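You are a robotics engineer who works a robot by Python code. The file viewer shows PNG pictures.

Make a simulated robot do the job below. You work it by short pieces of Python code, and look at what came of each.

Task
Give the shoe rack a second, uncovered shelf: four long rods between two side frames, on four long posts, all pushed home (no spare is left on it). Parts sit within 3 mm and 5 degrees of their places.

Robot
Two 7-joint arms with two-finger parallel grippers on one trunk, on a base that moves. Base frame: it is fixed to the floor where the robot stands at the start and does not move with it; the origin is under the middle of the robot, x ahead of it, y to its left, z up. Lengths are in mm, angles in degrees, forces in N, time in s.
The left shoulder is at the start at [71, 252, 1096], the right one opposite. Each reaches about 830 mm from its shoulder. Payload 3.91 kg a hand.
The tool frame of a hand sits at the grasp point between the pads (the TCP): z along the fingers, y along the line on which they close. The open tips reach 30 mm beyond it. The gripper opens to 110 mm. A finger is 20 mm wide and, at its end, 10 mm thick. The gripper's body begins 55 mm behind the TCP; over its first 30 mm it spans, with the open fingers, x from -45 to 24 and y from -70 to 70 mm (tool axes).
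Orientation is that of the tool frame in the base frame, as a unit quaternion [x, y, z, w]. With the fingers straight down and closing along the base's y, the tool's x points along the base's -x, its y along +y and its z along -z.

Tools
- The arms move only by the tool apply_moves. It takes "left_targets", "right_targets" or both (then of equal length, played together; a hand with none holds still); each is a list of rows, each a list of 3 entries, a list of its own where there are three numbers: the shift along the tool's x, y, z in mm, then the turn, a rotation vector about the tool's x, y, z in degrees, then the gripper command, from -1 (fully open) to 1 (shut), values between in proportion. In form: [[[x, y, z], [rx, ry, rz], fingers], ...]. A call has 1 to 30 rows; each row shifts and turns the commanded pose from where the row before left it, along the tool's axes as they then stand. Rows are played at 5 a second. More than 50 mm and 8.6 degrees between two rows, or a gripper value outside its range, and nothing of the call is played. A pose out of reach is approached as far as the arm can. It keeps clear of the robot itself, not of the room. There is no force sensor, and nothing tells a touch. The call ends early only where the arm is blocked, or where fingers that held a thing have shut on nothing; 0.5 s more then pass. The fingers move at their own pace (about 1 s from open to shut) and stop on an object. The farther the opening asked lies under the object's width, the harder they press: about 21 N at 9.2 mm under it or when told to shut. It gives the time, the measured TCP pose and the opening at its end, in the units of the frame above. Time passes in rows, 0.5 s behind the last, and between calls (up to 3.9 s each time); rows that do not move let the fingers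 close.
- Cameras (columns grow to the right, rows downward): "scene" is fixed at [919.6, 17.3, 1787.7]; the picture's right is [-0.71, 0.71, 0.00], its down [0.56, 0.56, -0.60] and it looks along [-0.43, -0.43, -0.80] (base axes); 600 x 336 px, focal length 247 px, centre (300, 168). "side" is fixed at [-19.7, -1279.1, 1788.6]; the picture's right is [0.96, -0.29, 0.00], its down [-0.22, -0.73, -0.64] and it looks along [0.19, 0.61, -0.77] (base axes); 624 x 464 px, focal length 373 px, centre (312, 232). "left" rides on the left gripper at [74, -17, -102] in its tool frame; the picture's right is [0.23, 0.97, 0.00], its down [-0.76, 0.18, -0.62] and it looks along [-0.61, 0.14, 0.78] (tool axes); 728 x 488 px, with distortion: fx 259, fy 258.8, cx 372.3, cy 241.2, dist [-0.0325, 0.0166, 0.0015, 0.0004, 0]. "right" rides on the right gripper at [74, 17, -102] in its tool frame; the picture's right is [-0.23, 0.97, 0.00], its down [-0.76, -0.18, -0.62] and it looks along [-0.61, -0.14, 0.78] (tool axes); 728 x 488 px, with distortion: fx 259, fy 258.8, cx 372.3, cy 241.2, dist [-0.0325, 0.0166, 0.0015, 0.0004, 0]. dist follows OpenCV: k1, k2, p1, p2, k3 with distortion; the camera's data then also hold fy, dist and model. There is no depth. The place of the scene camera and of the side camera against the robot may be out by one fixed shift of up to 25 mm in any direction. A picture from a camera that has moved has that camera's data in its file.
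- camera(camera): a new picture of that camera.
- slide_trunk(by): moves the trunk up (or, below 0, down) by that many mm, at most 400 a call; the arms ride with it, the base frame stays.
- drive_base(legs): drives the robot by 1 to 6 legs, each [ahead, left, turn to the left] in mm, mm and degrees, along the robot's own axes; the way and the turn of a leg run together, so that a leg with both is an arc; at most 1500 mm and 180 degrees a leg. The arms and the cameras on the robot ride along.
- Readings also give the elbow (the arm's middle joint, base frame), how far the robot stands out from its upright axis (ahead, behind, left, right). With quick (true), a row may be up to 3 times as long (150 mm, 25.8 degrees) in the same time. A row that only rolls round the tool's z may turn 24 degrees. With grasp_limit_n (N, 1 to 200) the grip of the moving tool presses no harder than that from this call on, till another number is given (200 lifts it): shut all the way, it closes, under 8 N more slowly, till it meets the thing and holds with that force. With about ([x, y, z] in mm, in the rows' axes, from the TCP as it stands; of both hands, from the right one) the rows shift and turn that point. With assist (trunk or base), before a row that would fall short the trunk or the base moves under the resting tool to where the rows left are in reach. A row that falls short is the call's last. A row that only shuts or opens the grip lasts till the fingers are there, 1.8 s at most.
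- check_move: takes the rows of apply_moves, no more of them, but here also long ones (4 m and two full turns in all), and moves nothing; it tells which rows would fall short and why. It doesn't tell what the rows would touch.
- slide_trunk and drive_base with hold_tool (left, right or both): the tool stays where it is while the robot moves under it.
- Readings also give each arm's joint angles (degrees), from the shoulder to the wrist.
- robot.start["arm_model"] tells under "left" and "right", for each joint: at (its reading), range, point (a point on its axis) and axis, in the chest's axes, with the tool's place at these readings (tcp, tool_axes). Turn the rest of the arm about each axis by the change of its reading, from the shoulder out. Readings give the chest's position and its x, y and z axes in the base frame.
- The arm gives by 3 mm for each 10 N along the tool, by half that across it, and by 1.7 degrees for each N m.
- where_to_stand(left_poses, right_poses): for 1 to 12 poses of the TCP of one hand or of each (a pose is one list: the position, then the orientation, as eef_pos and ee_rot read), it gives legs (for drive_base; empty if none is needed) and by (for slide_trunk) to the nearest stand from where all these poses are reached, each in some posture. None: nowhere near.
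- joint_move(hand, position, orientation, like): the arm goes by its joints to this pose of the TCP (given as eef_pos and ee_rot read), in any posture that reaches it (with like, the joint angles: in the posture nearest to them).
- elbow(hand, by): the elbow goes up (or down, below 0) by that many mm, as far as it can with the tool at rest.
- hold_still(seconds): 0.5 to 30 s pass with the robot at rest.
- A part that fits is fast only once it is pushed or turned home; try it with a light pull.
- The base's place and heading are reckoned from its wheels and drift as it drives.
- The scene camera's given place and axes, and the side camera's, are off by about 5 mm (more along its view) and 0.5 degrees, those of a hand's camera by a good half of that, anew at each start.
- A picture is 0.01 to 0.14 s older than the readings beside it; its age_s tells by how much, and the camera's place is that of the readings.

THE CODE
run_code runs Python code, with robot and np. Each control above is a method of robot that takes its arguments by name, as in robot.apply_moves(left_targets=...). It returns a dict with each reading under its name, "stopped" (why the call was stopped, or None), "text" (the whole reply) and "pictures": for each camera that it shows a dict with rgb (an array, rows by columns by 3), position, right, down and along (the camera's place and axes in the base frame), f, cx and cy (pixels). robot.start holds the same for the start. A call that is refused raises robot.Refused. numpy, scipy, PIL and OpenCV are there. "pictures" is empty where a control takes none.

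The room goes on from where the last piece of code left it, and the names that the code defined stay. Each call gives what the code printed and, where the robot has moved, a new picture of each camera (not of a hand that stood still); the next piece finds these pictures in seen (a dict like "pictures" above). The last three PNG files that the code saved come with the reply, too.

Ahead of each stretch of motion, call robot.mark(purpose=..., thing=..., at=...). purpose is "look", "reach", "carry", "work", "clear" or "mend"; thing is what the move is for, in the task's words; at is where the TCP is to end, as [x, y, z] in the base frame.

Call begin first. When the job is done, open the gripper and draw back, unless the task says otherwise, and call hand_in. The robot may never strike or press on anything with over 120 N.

Request:
begin()

```text
The code runs in /workdir/runs/start0.
clock: 0.0
left_eef_pos: [431.2, -15.2, 1216.0]
left_ee_rot: [0.0, 1.0, 0.0, 0.001]
left_finger_gap: 110.0
left_joint angles: [148.3, 4.4, -71.5, 75.0, -65.5, 115.2, -99.2]
left_elbow: [362.8, 247.9, 1264.0]
right_eef_pos: [333.1, -498.6, 1177.8]
right_ee_rot: [0.0, 1.0, 0.0, 0.0]
right_finger_gap: 110.1
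right_joint angles: [45.8, 111.4, 15.0, 101.9, 119.3, -114.3, 18.2]
right_elbow: [65.5, -558.4, 1227.0]
trunk travel left (down, up): [-361.0, 154.0]
robot x, y, heading: [3.2, 0.7, -0.1]
stands out: [478.0, 304.0, 322.0, 631.0]
chest position: [53.5, 0.1, 1106.5]
chest axes: [[0.8659, 0.0, -0.5002], [0.0, 1.0, 0.0], [0.5002, 0.0, 0.8659]]
at 0 s; pictures: scene, right, left, side
```

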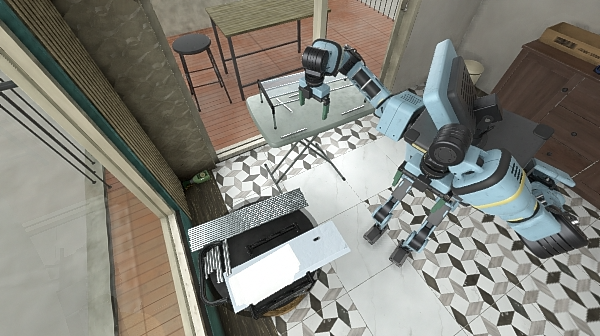

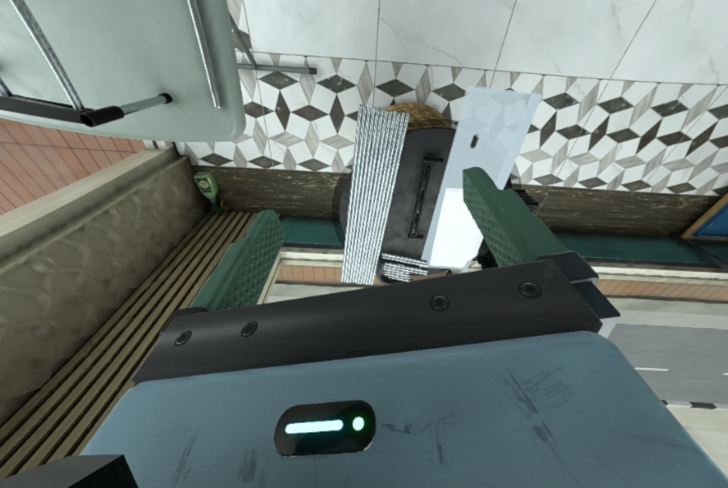

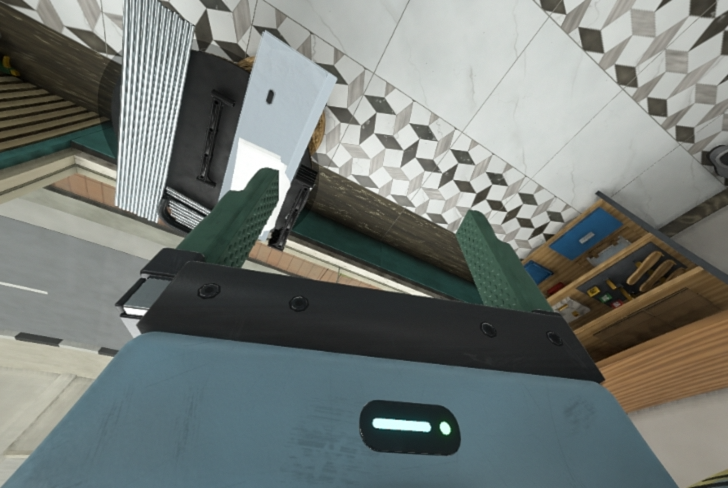

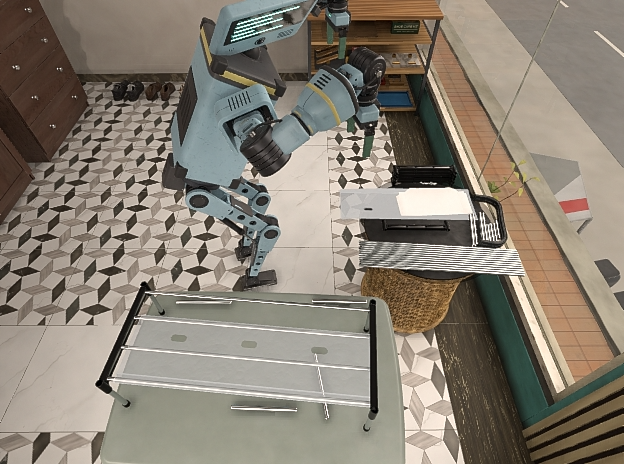

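```python
from PIL import Image
import cv2, os
print(os.getcwd(), os.listdir('.'))
print(robot.start.keys())
print(robot.start['text'])
P=robot.start['pictures']
for k,v in P.items():
    print(k,{a:(b if a!='rgb' else b.shape) for a,b in v.items()})
def crop(p,box,s,name):
    im=Image.fromarray(p['rgb'] if isinstance(p,dict) else p).crop(box)
    im=im.resize((int(im.width*s),int(im.height*s)),Image.LANCZOS); im.save(name)
crop(P['side'],(80,260,420,464),4,'a.png')
crop(P['side'],(320,140,540,340),6,'b.png')
crop(P['scene'],(170,170,370,330),6,'c.png')
print(robot.start['arm_model'])
```

```text
/workdir/runs/start0 ['now.json', '.link', '.new', '.mark', '.shown', 'printed.txt', 'pics']
dict_keys(['stopped', 'text', 'clock', 'left_eef_pos', 'left_ee_rot', 'left_finger_gap', 'left_joint angles', 'left_elbow', 'right_eef_pos', 'right_ee_rot', 'right_finger_gap', 'right_joint angles', 'right_elbow', 'trunk travel left (down, up)', 'robot x, y, heading', 'stands out', 'chest position', 'chest axes', 'pictures', 'arm_model'])
clock: 0.0
left_eef_pos: [431.2, -15.2, 1216.0]
left_ee_rot: [0.0, 1.0, 0.0, 0.001]
left_finger_gap: 110.0
left_joint angles: [148.3, 4.4, -71.5, 75.0, -65.5, 115.2, -99.2]
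left_elbow: [362.8, 247.9, 1264.0]
right_eef_pos: [333.1, -498.6, 1177.8]
right_ee_rot: [0.0, 1.0, 0.0, 0.0]
right_finger_gap: 110.1
right_joint angles: [45.8, 111.4, 15.0, 101.9, 119.3, -114.3, 18.2]
right_elbow: [65.5, -558.4, 1227.0]
trunk travel left (down, up): [-361.0, 154.0]
robot x, y, heading: [3.2, 0.7, -0.1]
stands out: [478.0, 304.0, 322.0, 631.0]
chest position: [53.5, 0.1, 1106.5]
chest axes: [[0.8659, 0.0, -0.5002], [0.0, 1.0, 0.0], [0.5002, 0.0, 0.8659]]
scene {'position': array([ 919.6,   17.3, 1787.7]), 'right': array([-0.7066,  0.7077,  0.    ]), 'down': array([ 0.5645,  0.5636, -0.603 ]), 'along': array([-0.4267, -0.4261, -0.7977]), 'f': 247.0, 'cx': 300.0, 'cy': 168.0, 'age_s': 0.115, 'rgb': (336, 600, 3)}
right {'position': array([ 260.3, -481.2, 1281.2]), 'right': array([2.264e-01, 9.740e-01, 2.000e-04]), 'down': array([ 0.761 , -0.177 ,  0.6241]), 'along': array([ 0.608 , -0.1411, -0.7814]), 'f': 259.0, 'cx': 372.3, 'cy': 241.2, 'fy': 258.8, 'dist': array([-0.0325,  0.0166,  0.0015,  0.0004,  0.    ]), 'model': 'radial', 'age_s': 0.123, 'rgb': (488, 728, 3)}
left {'position': array([ 358.2,  -33.1, 1318. ]), 'right': array([-0.2276,  0.9737,  0.0011]), 'down': array([0.7616, 0.1773, 0.6234]), 'along': array([ 0.6068,  0.1427, -0.782 ]), 'f': 259.0, 'cx': 372.3, 'cy': 241.2, 'fy': 258.8, 'dist': array([-0.0325,  0.0166,  0.0015,  0.0004,  0.    ]), 'model': 'radial', 'age_s': 0.123, 'rgb': (488, 728, 3)}
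side {'position': array([  -19.7, -1279.1,  1788.6]), 'right': array([ 0.9574, -0.2886,  0.    ]), 'down': array([-0.2214, -0.7345, -0.6414]), 'along': array([ 0.1851,  0.6141, -0.7672]), 'f': 373.2, 'cx': 312.0, 'cy': 232.0, 'age_s': 0.123, 'rgb': (464, 624, 3)}
{'left': {'at': [148.35, 4.42, -71.55, 74.96, -65.5, 115.16, -99.19], 'range': [[-66.0, 170.0], [-23.0, 147.0], [-147.0, 147.0], [2.0, 144.0], [-164.0, 164.0], [-115.0, 115.0], [-172.0, 172.0]], 'point': [[20.0, 182.0, 0.0], [20.0, 252.0, 0.0], [72.2, 259.7, 84.7], [187.2, 249.3, 289.3], [195.6, 171.1, 355.4], [177.3, -15.6, 447.5], [204.9, -15.6, 399.9]], 'axis': [[0.0, -1.0, 0.0], [-0.8512, 0.0, 0.5248], [-0.5232, -0.0771, -0.8487], [0.8203, -0.3156, -0.477], [0.0874, 0.8934, -0.4408], [0.8545, 0.1602, 0.4941], [-0.5006, 0.0001, 0.8657]], 'slides': [False, False, False, False, False, False, False], 'tcp': [272.4, -15.6, 283.0], 'tool_axes': [[-0.8657, -0.0005, -0.5006], [-0.0004, 1.0, -0.0004], [0.5006, -0.0001, -0.8657]]}, 'right': {'at': [45.81, 111.41, 14.99, 101.91, 119.26, -114.29, 18.16], 'range': [[-66.0, 170.0], [-23.0, 147.0], [-147.0, 147.0], [2.0, 144.0], [-164.0, 164.0], [-115.0, 115.0], [-172.0, 172.0]], 'point': [[20.0, -182.0, 0.0], [20.0, -252.0, 0.0], [-6.1, -345.0, 25.4], [-52.1, -559.0, 110.5], [-3.2, -557.8, 200.9], [110.4, -498.3, 365.8], [138.0, -498.4, 318.2]], 'axis': [[0.0, -1.0, 0.0], [-0.6971, 0.0, -0.717], [-0.2617, -0.931, 0.2544], [-0.8251, 0.3526, 0.4414], [0.5439, 0.2845, 0.7894], [0.2701, -0.9501, 0.1563], [0.5004, -0.0002, -0.8658]], 'slides': [False, False, False, False, False, False, False], 'tcp': [205.5, -498.4, 201.3], 'tool_axes': [[-0.8658, -0.0004, -0.5004], [-0.0003, 1.0, -0.0004], [0.5004, -0.0002, -0.8658]]}}
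at 0 s; pictures: a.png, b.png, c.png
```

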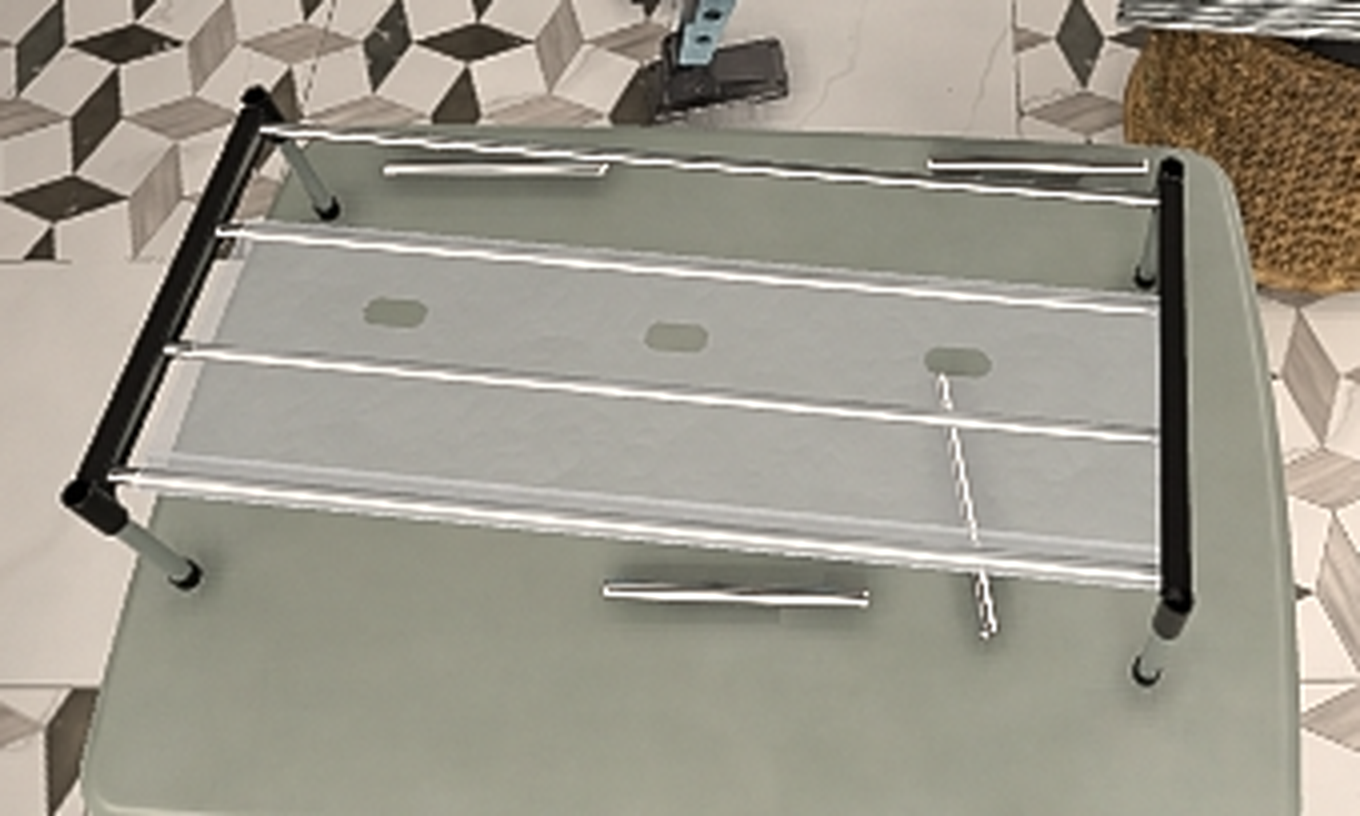

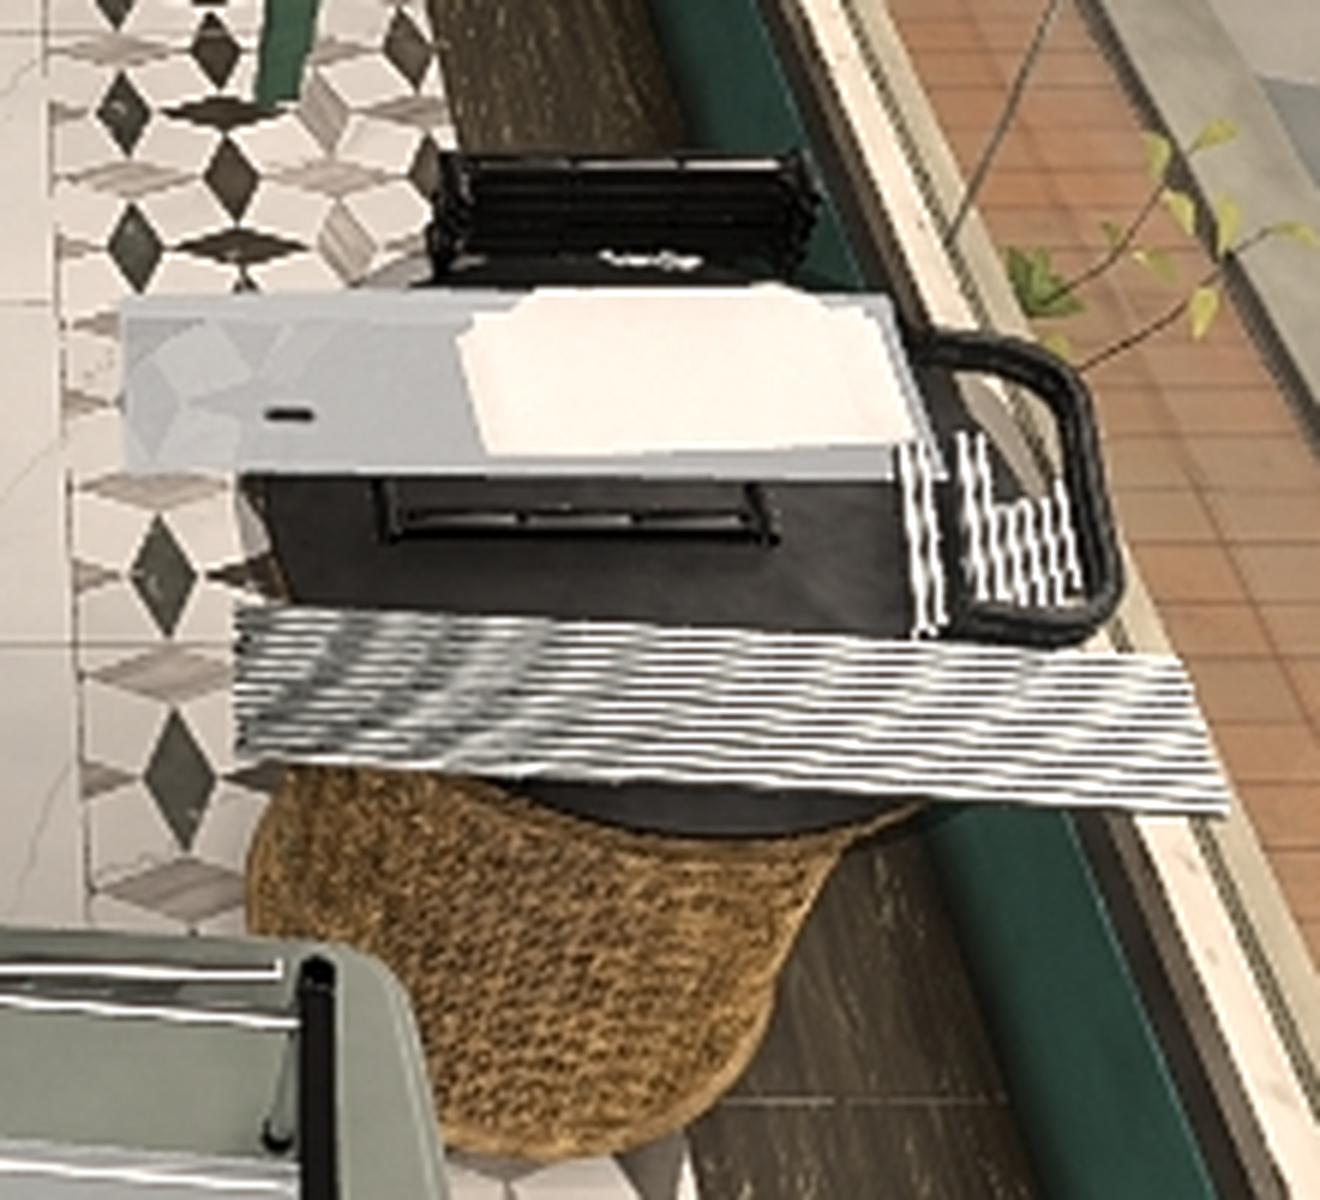

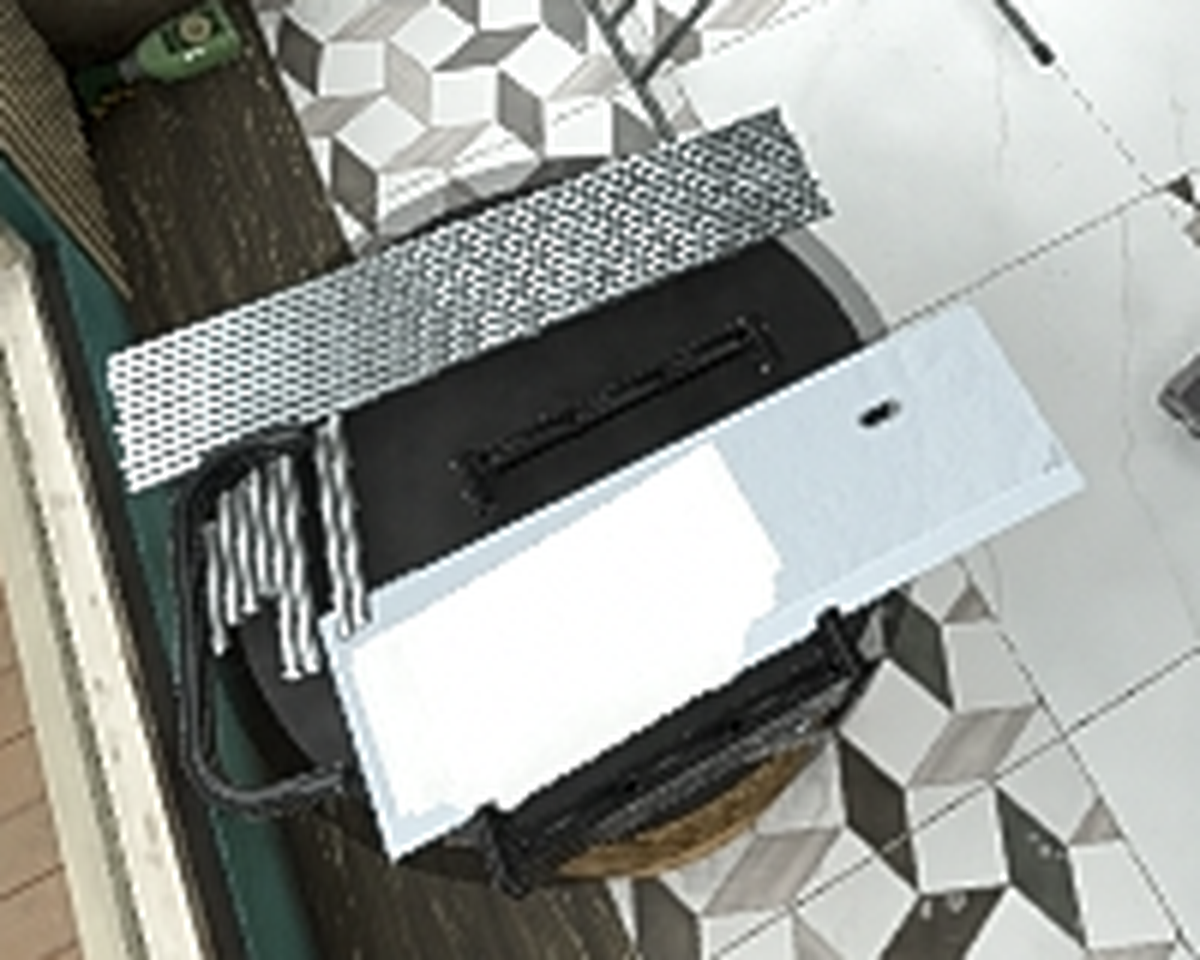

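```python
crop(P['right'],(320,70,560,300),5,'a.png')
crop(P['left'],(90,0,350,260),5,'b.png')
crop(P['scene'],(235,40,385,160),8,'c.png')
print(os.listdir('pics'))
```

```text
['001_scene.png', '001_right.png', '000_scene.png', '000_left.json', '001_right.json', '000_left.png', '000_scene.json', '001_side.png', '001_side.json', '000_right.png', '001_left.png', '001_left.json', '000_side.json', '001_scene.json', '000_right.json', '000_side.png']
at 0 s; pictures: a.png, b.png, c.png
```

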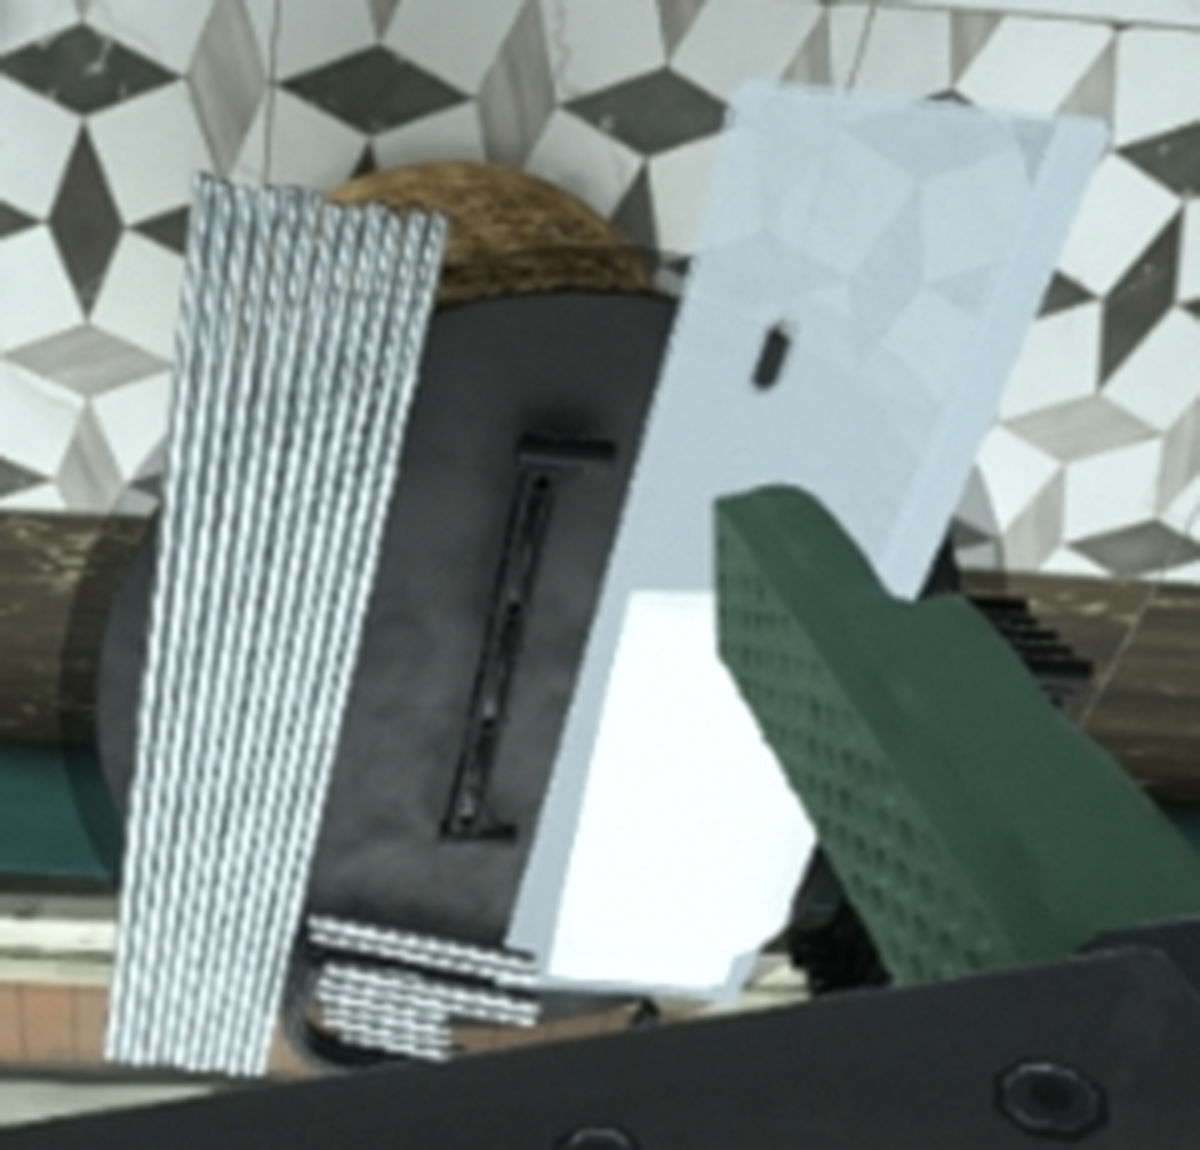

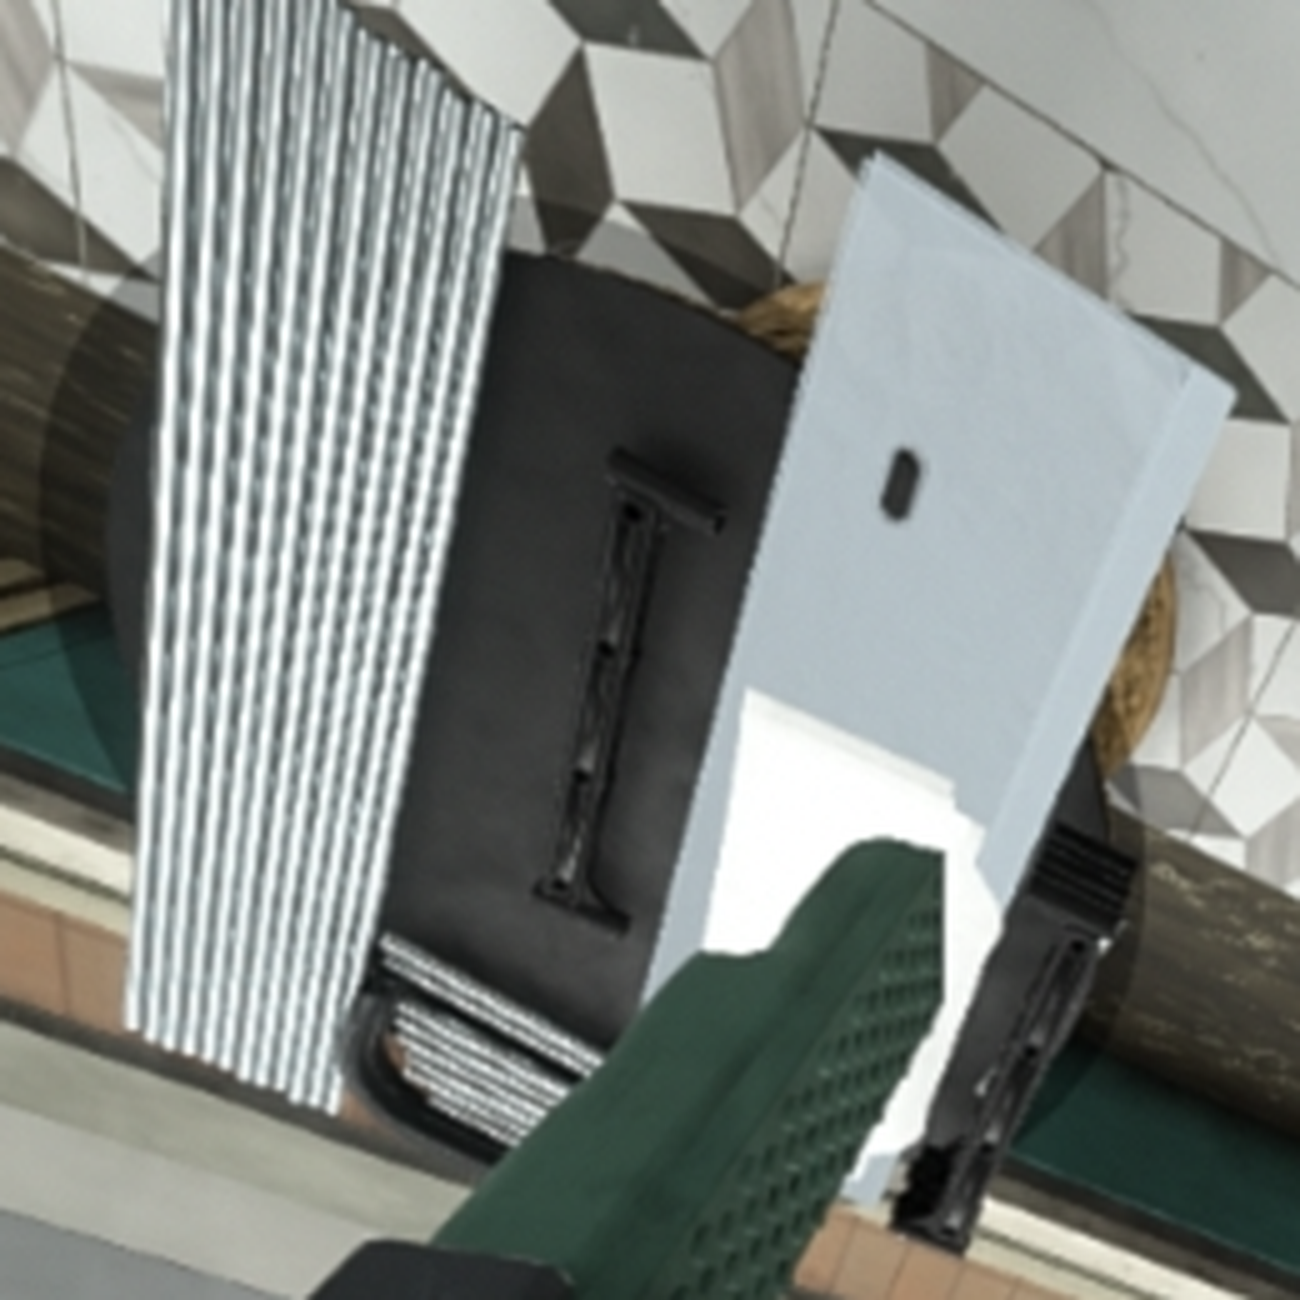

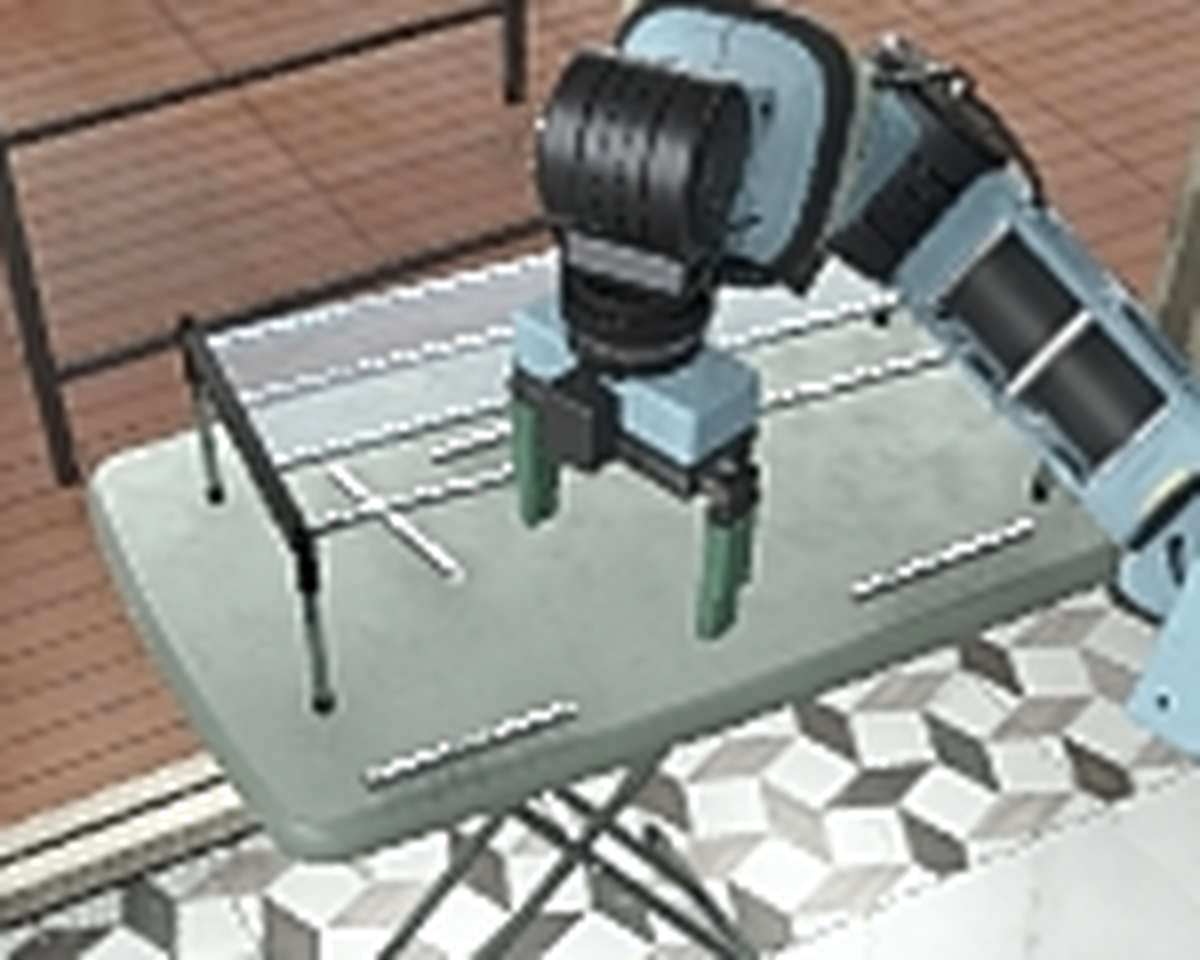

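```python
from scipy.spatial.transform import Rotation as Rot
from scipy.optimize import least_squares
from PIL import ImageDraw
np.set_printoptions(precision=1,suppress=True,linewidth=160)
def KD(p):
    K=np.array([[p['f'],0,p['cx']],[0,p.get('fy',p['f']),p['cy']],[0,0,1.]])
    return K,np.array(p.get('dist',np.zeros(5)),float)
def Rc(p):
    M=np.array([p['right'],p['down'],p['along']],float).T
    U,_,Vt=np.linalg.svd(M); return U@Vt
def ray(p,u,v):
    K,D=KD(p)
    x=cv2.undistortPointsIter(np.array([[[u,v]]],float),K,D,None,None,(cv2.TERM_CRITERIA_COUNT|cv2.TERM_CRITERIA_EPS,50,1e-9))[0,0]
    d=Rc(p)@np.array([x[0],x[1],1]); return np.array(p['position'],float),d/np.linalg.norm(d)
def proj(p,X):
    X=np.atleast_2d(np.array(X,float)); K,D=KD(p)
    Xc=(X-p['position'])@Rc(p)
    x=Xc[:,0]/Xc[:,2]; y=Xc[:,1]/Xc[:,2]; r2=x*x+y*y
    k=1+D[0]*r2+D[1]*r2**2+D[4]*r2**3
    xd=x*k+2*D[2]*x*y+D[3]*(r2+2*x*x); yd=y*k+D[2]*(r2+2*y*y)+2*D[3]*x*y
    return np.c_[K[0,0]*xd+K[0,2],K[1,1]*yd+K[1,2]]
def tri(obs):
    A=np.zeros((3,3));b=np.zeros(3);L=[]
    for p,u,v in obs:
        o,d=ray(p,u,v); M=np.eye(3)-np.outer(d,d); A+=M;b+=M@o;L.append((o,M))
    X=np.linalg.solve(A,b)
    return X,[round(float(np.linalg.norm(M@(X-o))),1) for o,M in L]
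def atz(p,u,v,z):
    o,d=ray(p,u,v); return o+d*(z-o[2])/d[2]
def un(box,s,x,y): return (box[0]+x/s-0.5, box[1]+y/s-0.5)
sA=lambda x,y:(P['side'],*un((80,260),4,x,y))
sB=lambda x,y:(P['side'],*un((320,140),6,x,y))
cB=lambda x,y:(P['scene'],*un((170,170),6,x,y))
cA=lambda x,y:(P['scene'],*un((235,40),8,x,y))
rB=lambda x,y:(P['right'],*un((320,70),5,x,y))
lB=lambda x,y:(P['left'],*un((90,0),5,x,y))
print('rack near right top',tri([sA(1171,165),cA(303,540)]))
print('rack far right top',tri([sA(1179,600),cA(186,322)]))
print('foot near right',tri([sA(1144,280),cA(322,706)]))
print('foot far right',tri([sA(1146,676),cA(215,496)]))
print('post1',tri([sA(1147,167),cA(368,778)]),tri([sA(930,164),cA(575,708)]))
print('post2',tri([sA(607,170),cA(855,592)]),tri([sA(386,171),cA(1032,525)]))
print('post3',tri([sA(941,376),cA(460,577)]),tri([sA(989,636),cA(333,468)]))
print('post4',tri([sA(868,598),cA(432,458)]))
print('rods near inner',tri([sB(238,606),cB(830,212),rB(447,215),lB(522,128)]))
print('rods near outer',tri([sB(238,757),cB(778,108),rB(197,175)]))
print('rods far inner',tri([sB(1182,660),cB(131,492),rB(265,1075),lB(337,1115)]))
print('rods far outer',tri([sB(1230,815),cB(107,357),rB(106,1058),lB(128,1028)]))
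print('cover c',tri([sB(125,470),cB(973,305),rB(738,85),lB(875,152)]),tri([sB(122,297),cB(1085,485),rB(1108,125),lB(1237,392)]))
print('frame holes',tri([rB(541,483),lB(630,512)]),tri([rB(514,607),lB(604,650)]),tri([rB(489,722),lB(583,778)]),tri([rB(466,820),lB(562,890)]))
print('stack',tri([sB(450,157),lB(1085,935)]),tri([sB(800,157),lB(950,1240)]))
```

```text
rack near right top (array([ 270.3, -850.5,  917.1]), [5.3, 5.3])
rack far right top (array([  169. , -1100.4,   921.4]), [6.1, 6.1])
foot near right (array([ 267.1, -855.4,  757.7]), [6.1, 6.1])
foot far right (array([  167.3, -1101.9,   759.2]), [7.3, 7.3])
post1 (array([ 300.3, -771. ,  766.2]), [8.6, 8.6]) (array([ 141.6, -717.5,  762.2]), [8.3, 8.3])
post2 (array([-100.3, -650.2,  764.8]), [9.4, 9.4]) (array([-264.2, -600.8,  763.7]), [9.1, 9.1])
post3 (array([ 100.3, -882.6,  763.7]), [7.8, 7.8]) (array([   80.3, -1053.2,   765.7]), [7.1, 7.1])
post4 (array([   12.4, -1008. ,   762.7]), [8.3, 8.3])
rods near inner (array([ 428.6, -420. ,  588.6]), [12.9, 5.9, 8.0, 5.7])
rods near outer (array([ 384.7, -535.7,  589.9]), [11.0, 9.2, 8.9])
rods far inner (array([1015.8, -647.5,  588.5]), [13.1, 10.7, 8.2, 4.0])
rods far outer (array([ 968.8, -762.9,  589.5]), [11.7, 8.6, 9.4, 4.3])
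cover c (array([ 402.5, -272.5,  577.8]), [11.0, 8.0, 10.0, 5.3]) (array([ 459.4, -100.9,  579.1]), [12.0, 5.2, 7.0, 6.8])
frame holes (array([ 573.5, -394.5,  585.3]), [0.7, 0.7]) (array([ 648.1, -417.9,  584.5]), [0.5, 0.5]) (array([ 727.7, -442.2,  581.5]), [0.7, 0.7]) (array([ 805.2, -467. ,  579.1]), [0.1, 0.1])
stack (array([ 710.4, -132.8,  687.1]), [4.5, 4.5]) (array([ 962.7, -204.6,  677.5]), [10.4, 10.4])
at 0 s; pictures: none, as the robot has not moved
```

```python
def ortho(p,z,x0,x1,y0,y1,res=1.0,org=None,ang=0):
    # picture: right = +x, up = +y
    xs=np.arange(x0,x1,res); ys=np.arange(y1,y0,-res)
    X,Y=np.meshgrid(xs,ys)
    if org is not None:
        c,s=np.cos(np.radians(ang)),np.sin(np.radians(ang))
        X,Y=org[0]+c*X-s*Y,org[1]+s*X+c*Y
    Q=np.c_[X.ravel(),Y.ravel(),np.full(X.size,z)]
    uv=proj(p,Q); bad=((Q-p['position'])@Rc(p))[:,2]<1
    uv[bad]=-10
    return cv2.remap(p['rgb'],uv[:,0].reshape(X.shape).astype(np.float32),uv[:,1].reshape(X.shape).astype(np.float32),cv2.INTER_CUBIC)
def grid(im,x0,x1,y0,y1,res,step=100):
    im=Image.fromarray(im); d=ImageDraw.Draw(im)
    for x in range(int(np.ceil(x0/step))*step,int(x1),step):
        for y in range(int(np.ceil(y0/step))*step,int(y1),step):
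            u=(x-x0)/res;v=(y1-y)/res
            d.line([u-3,v,u+3,v],fill=(255,0,0));d.line([u,v-3,u,v+3],fill=(255,0,0))
    for x in range(int(np.ceil(x0/step))*step,int(x1),step): d.text(((x-x0)/res,2),str(x),fill=(255,0,0))
    for y in range(int(np.ceil(y0/step))*step,int(y1),step): d.text((2,(y1-y)/res),str(y),fill=(255,0,0))
    return np.array(im)
def gam(a,g=0.6): return (255*(a/255.)**g).astype(np.uint8)
ims=[grid(gam(ortho(P[k],582,300,1200,-850,0,1.2)),300,1200,-850,0,1.2) for k in ['scene','side','left','right']]
Image.fromarray(np.vstack([np.hstack(ims[:2]),np.hstack(ims[2:])])).save('a.png')
ims=[grid(ortho(P[k],0,-1200,1400,-1400,1200,3.5),-1200,1400,-1400,1200,3.5,200) for k in ['scene','side','left','right']]
Image.fromarray(np.vstack([np.hstack(ims[:2]),np.hstack(ims[2:])])).save('b.png')
ims=[grid(ortho(P[k],758,-700,500,-1400,-450,1.6),-700,500,-1400,-450,1.6) for k in ['scene','side','right','right']]
Image.fromarray(np.vstack([np.hstack(ims[:2]),np.hstack(ims[2:])])).save('c.png')
```

```text
at 0 s; pictures: a.png, b.png, c.png
```

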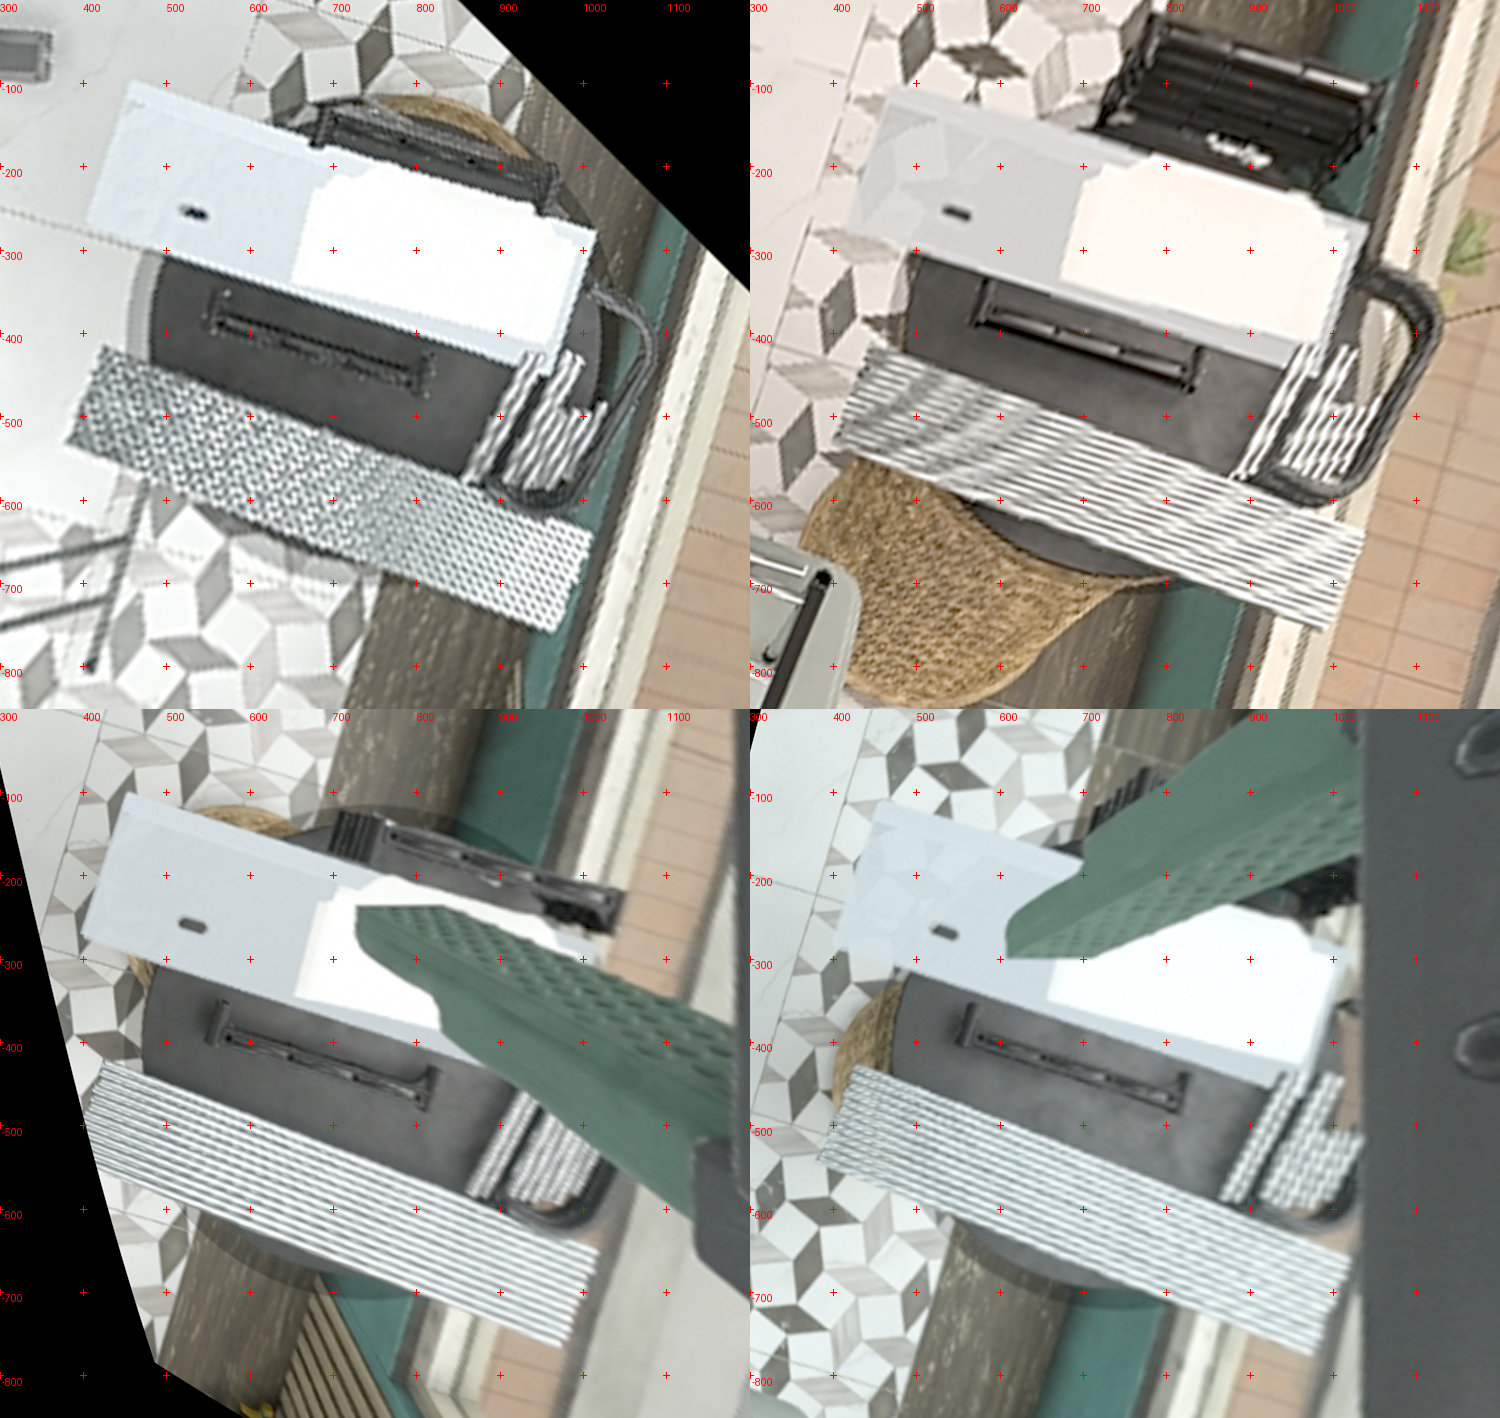

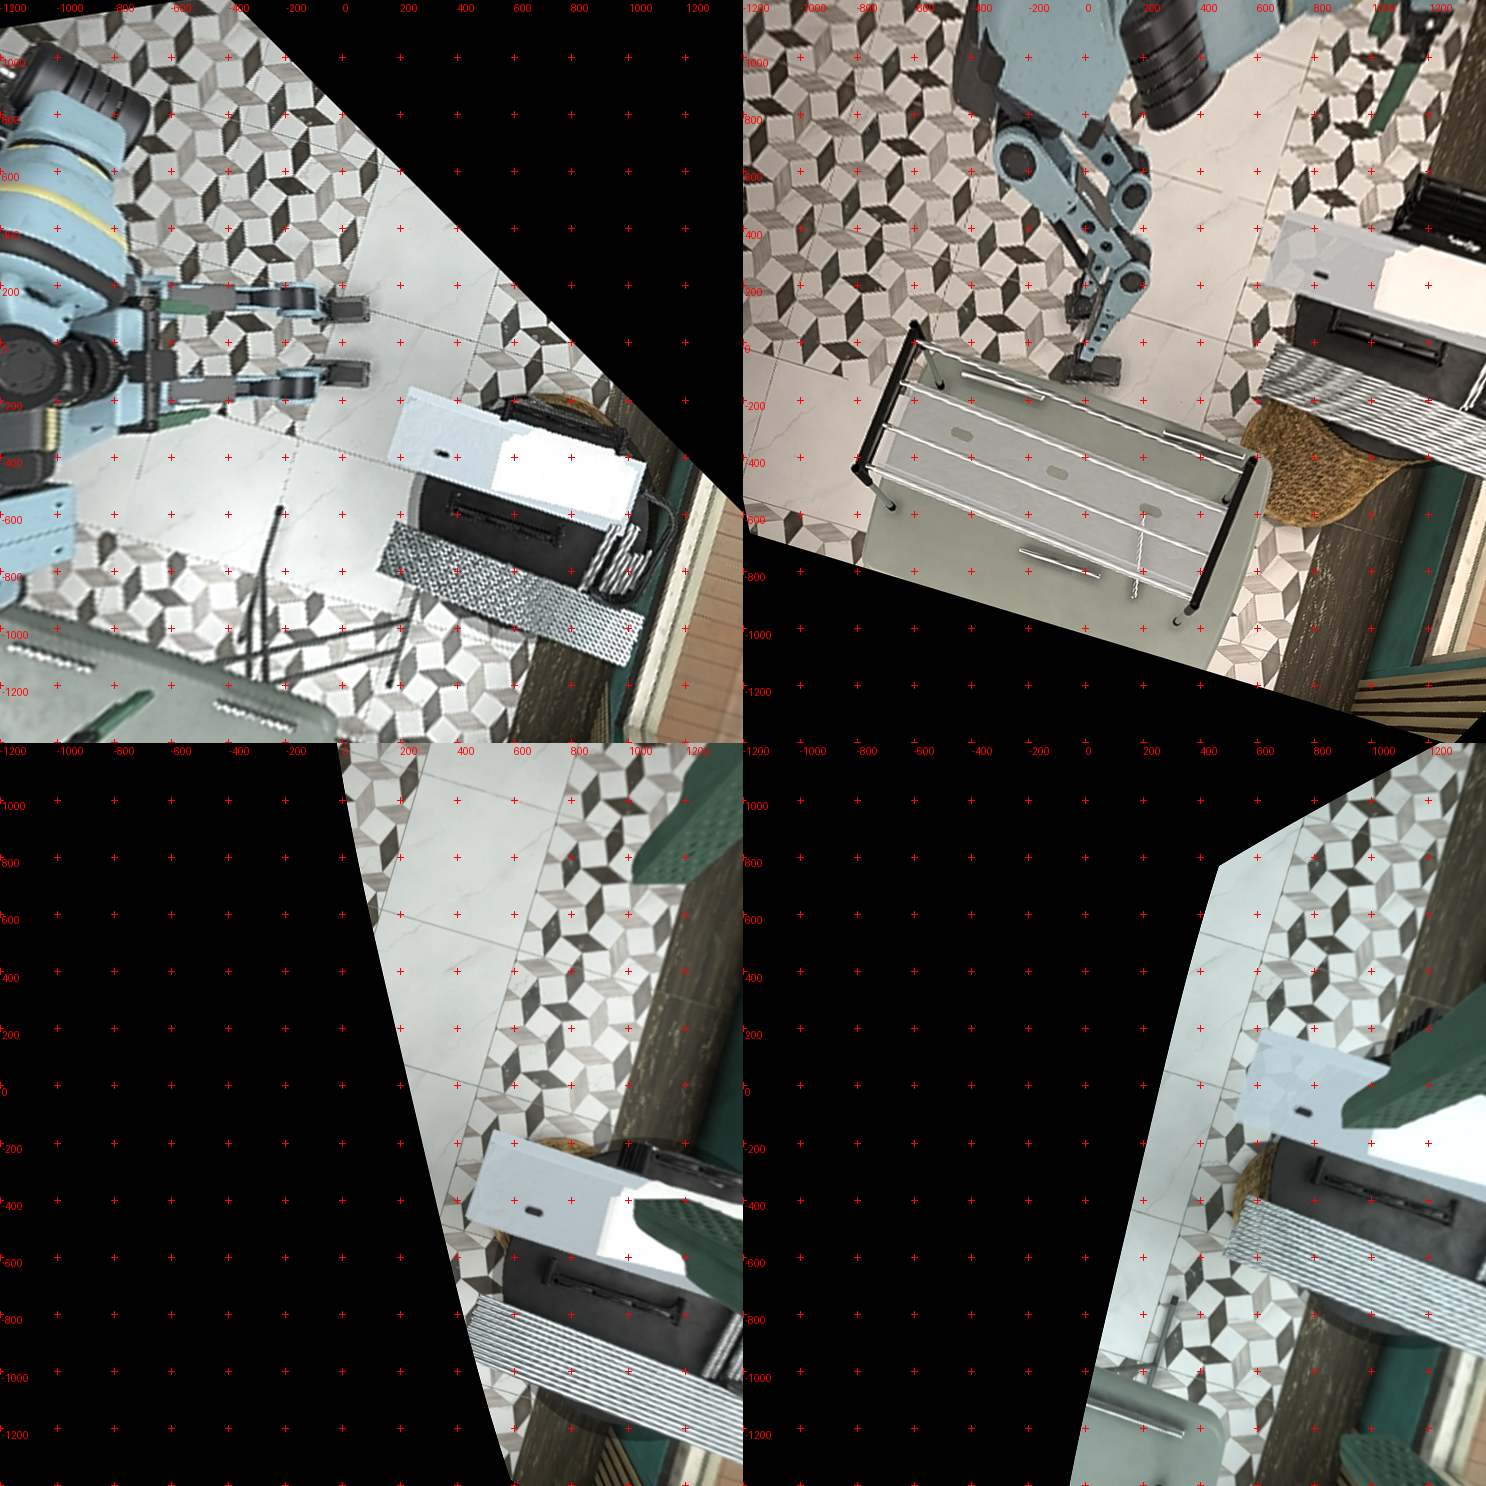

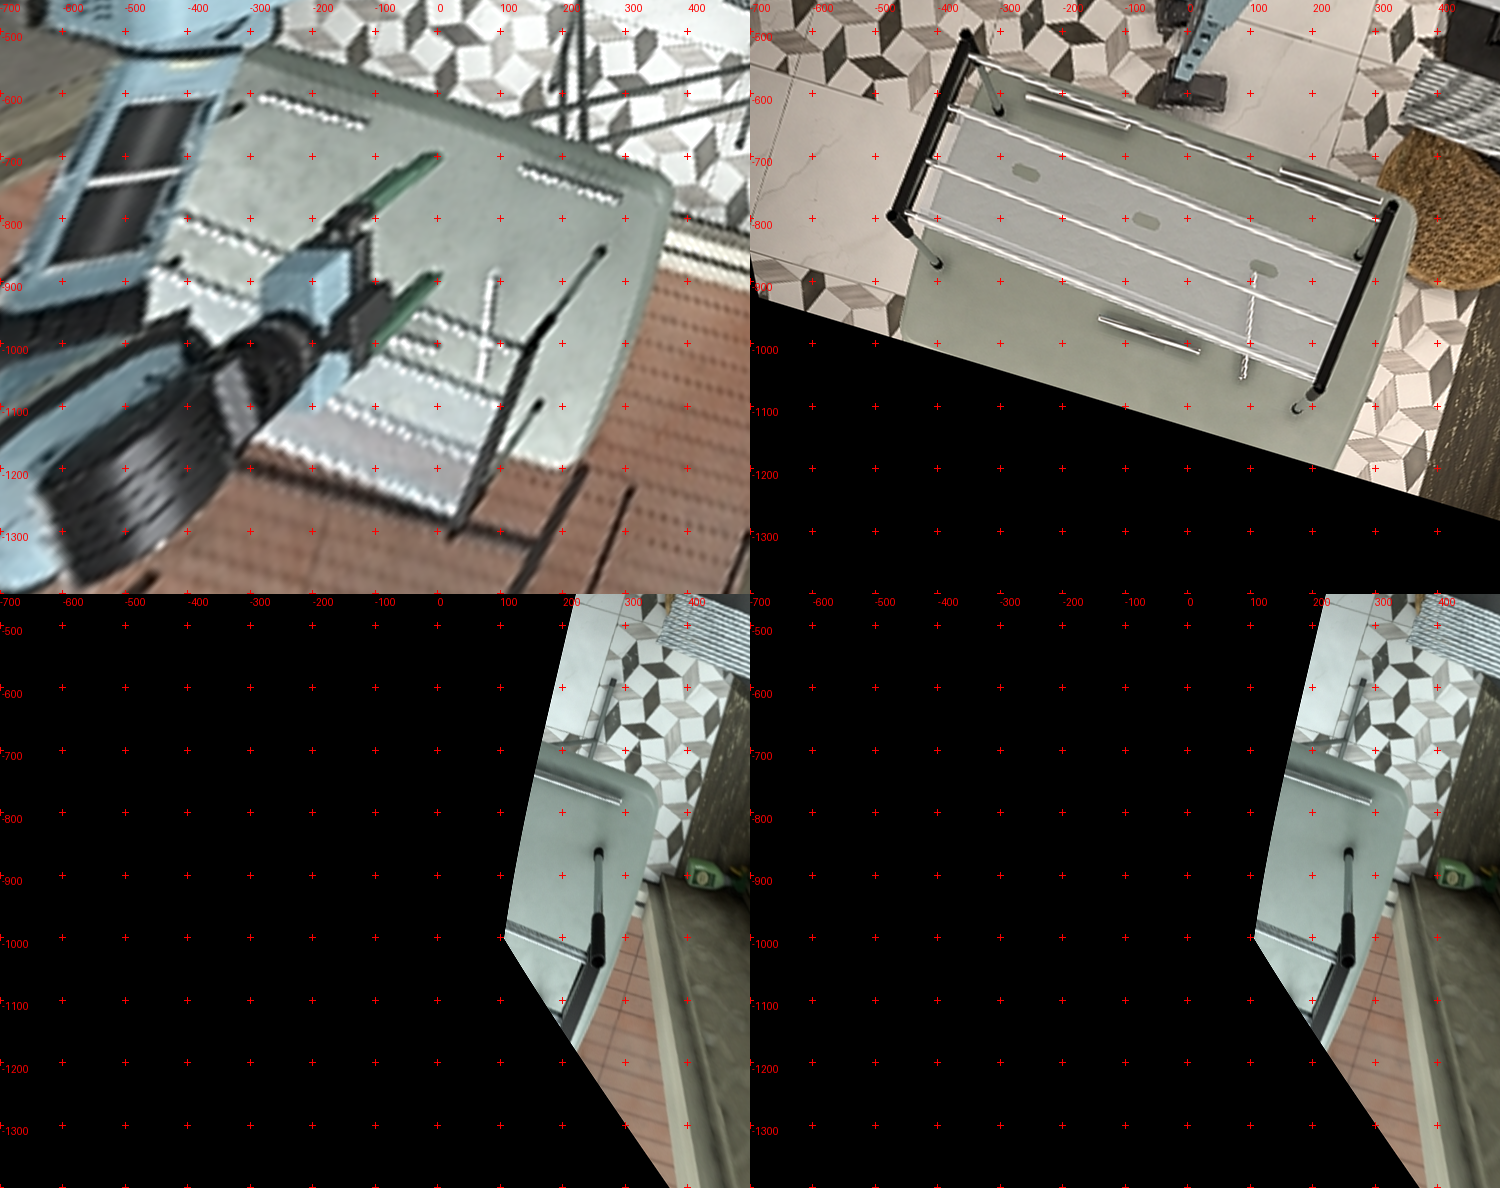

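```python
try:
    import matplotlib; matplotlib.use('Agg'); import matplotlib.pyplot as plt; print('mpl ok')
except Exception as e: print(e)
def backproj(p,z):
    h,w=p['rgb'].shape[:2]; K,D=KD(p)
    U,V=np.meshgrid(np.arange(w),np.arange(h))
    x=cv2.undistortPoints(np.c_[U.ravel(),V.ravel()].astype(float)[:,None],K,D)[:,0]
    d=np.c_[x,np.ones(len(x))]@Rc(p).T
    t=(z-p['position'][2])/d[:,2]
    return p['position']+d*t[:,None]
def plot(series,name,W=1400,H=300):
    im=Image.new('RGB',(W,H*len(series)),'white'); d=ImageDraw.Draw(im)
    for i,(x,y,x0,x1) in enumerate(series):
        for t in range(int(x0),int(x1)+1,10):
            u=(t-x0)/(x1-x0)*W; d.line([u,i*H,u,(i+1)*H],fill=(220,220,220)); d.text((u,i*H),str(t),fill='red')
        for a,b in zip(x,y):
            u=(a-x0)/(x1-x0)*W; v=(i+1)*H-b/260*H; d.ellipse([u-1,v-1,u+1,v+1],fill='black')
    im.save(name)
S=[]
for k in ['side','left','right','scene']:
    Q=backproj(P[k],578); g=P[k]['rgb'].mean(2).ravel(); best=None
    for a in np.arange(-23,-19,0.05):
        e=np.array([np.cos(np.radians(a)),np.sin(np.radians(a))]); n=np.array([-e[1],e[0]])
        s=(Q[:,:2]-[700,-595])@e; t=(Q[:,:2]-[700,-595])@n
        m=(abs(s)<100)&(abs(t)<50)
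        for pit in np.arange(9,13,0.05):
            c=abs(((g[m]-g[m].mean())*np.exp(2j*np.pi*t[m]/pit)).mean())
            if best is None or c>best[0]: best=(c,a,pit,s,t)
    c,a,pit,s,t=best; print(k,c,a,pit)
    m=(abs(s)<100)&(abs(t)<90); S.append((t[m],g[m],-90,90))
plot(S,'a.png')
crop(P['right'],(0,0,260,150),5,'b.png')
crop(gam(P['side']['rgb'],0.5),(375,155,475,240),13,'c.png')
```

```text
No module named 'matplotlib'
side 43.6626175096184 -21.149999999999974 10.950000000000028
left 32.10785194146823 -21.049999999999972 10.800000000000026
right 21.894515676264493 -21.54999999999998 10.900000000000027
scene 23.204251137118312 -20.09999999999996 10.850000000000026
at 0 s; pictures: a.png, b.png, c.png
```

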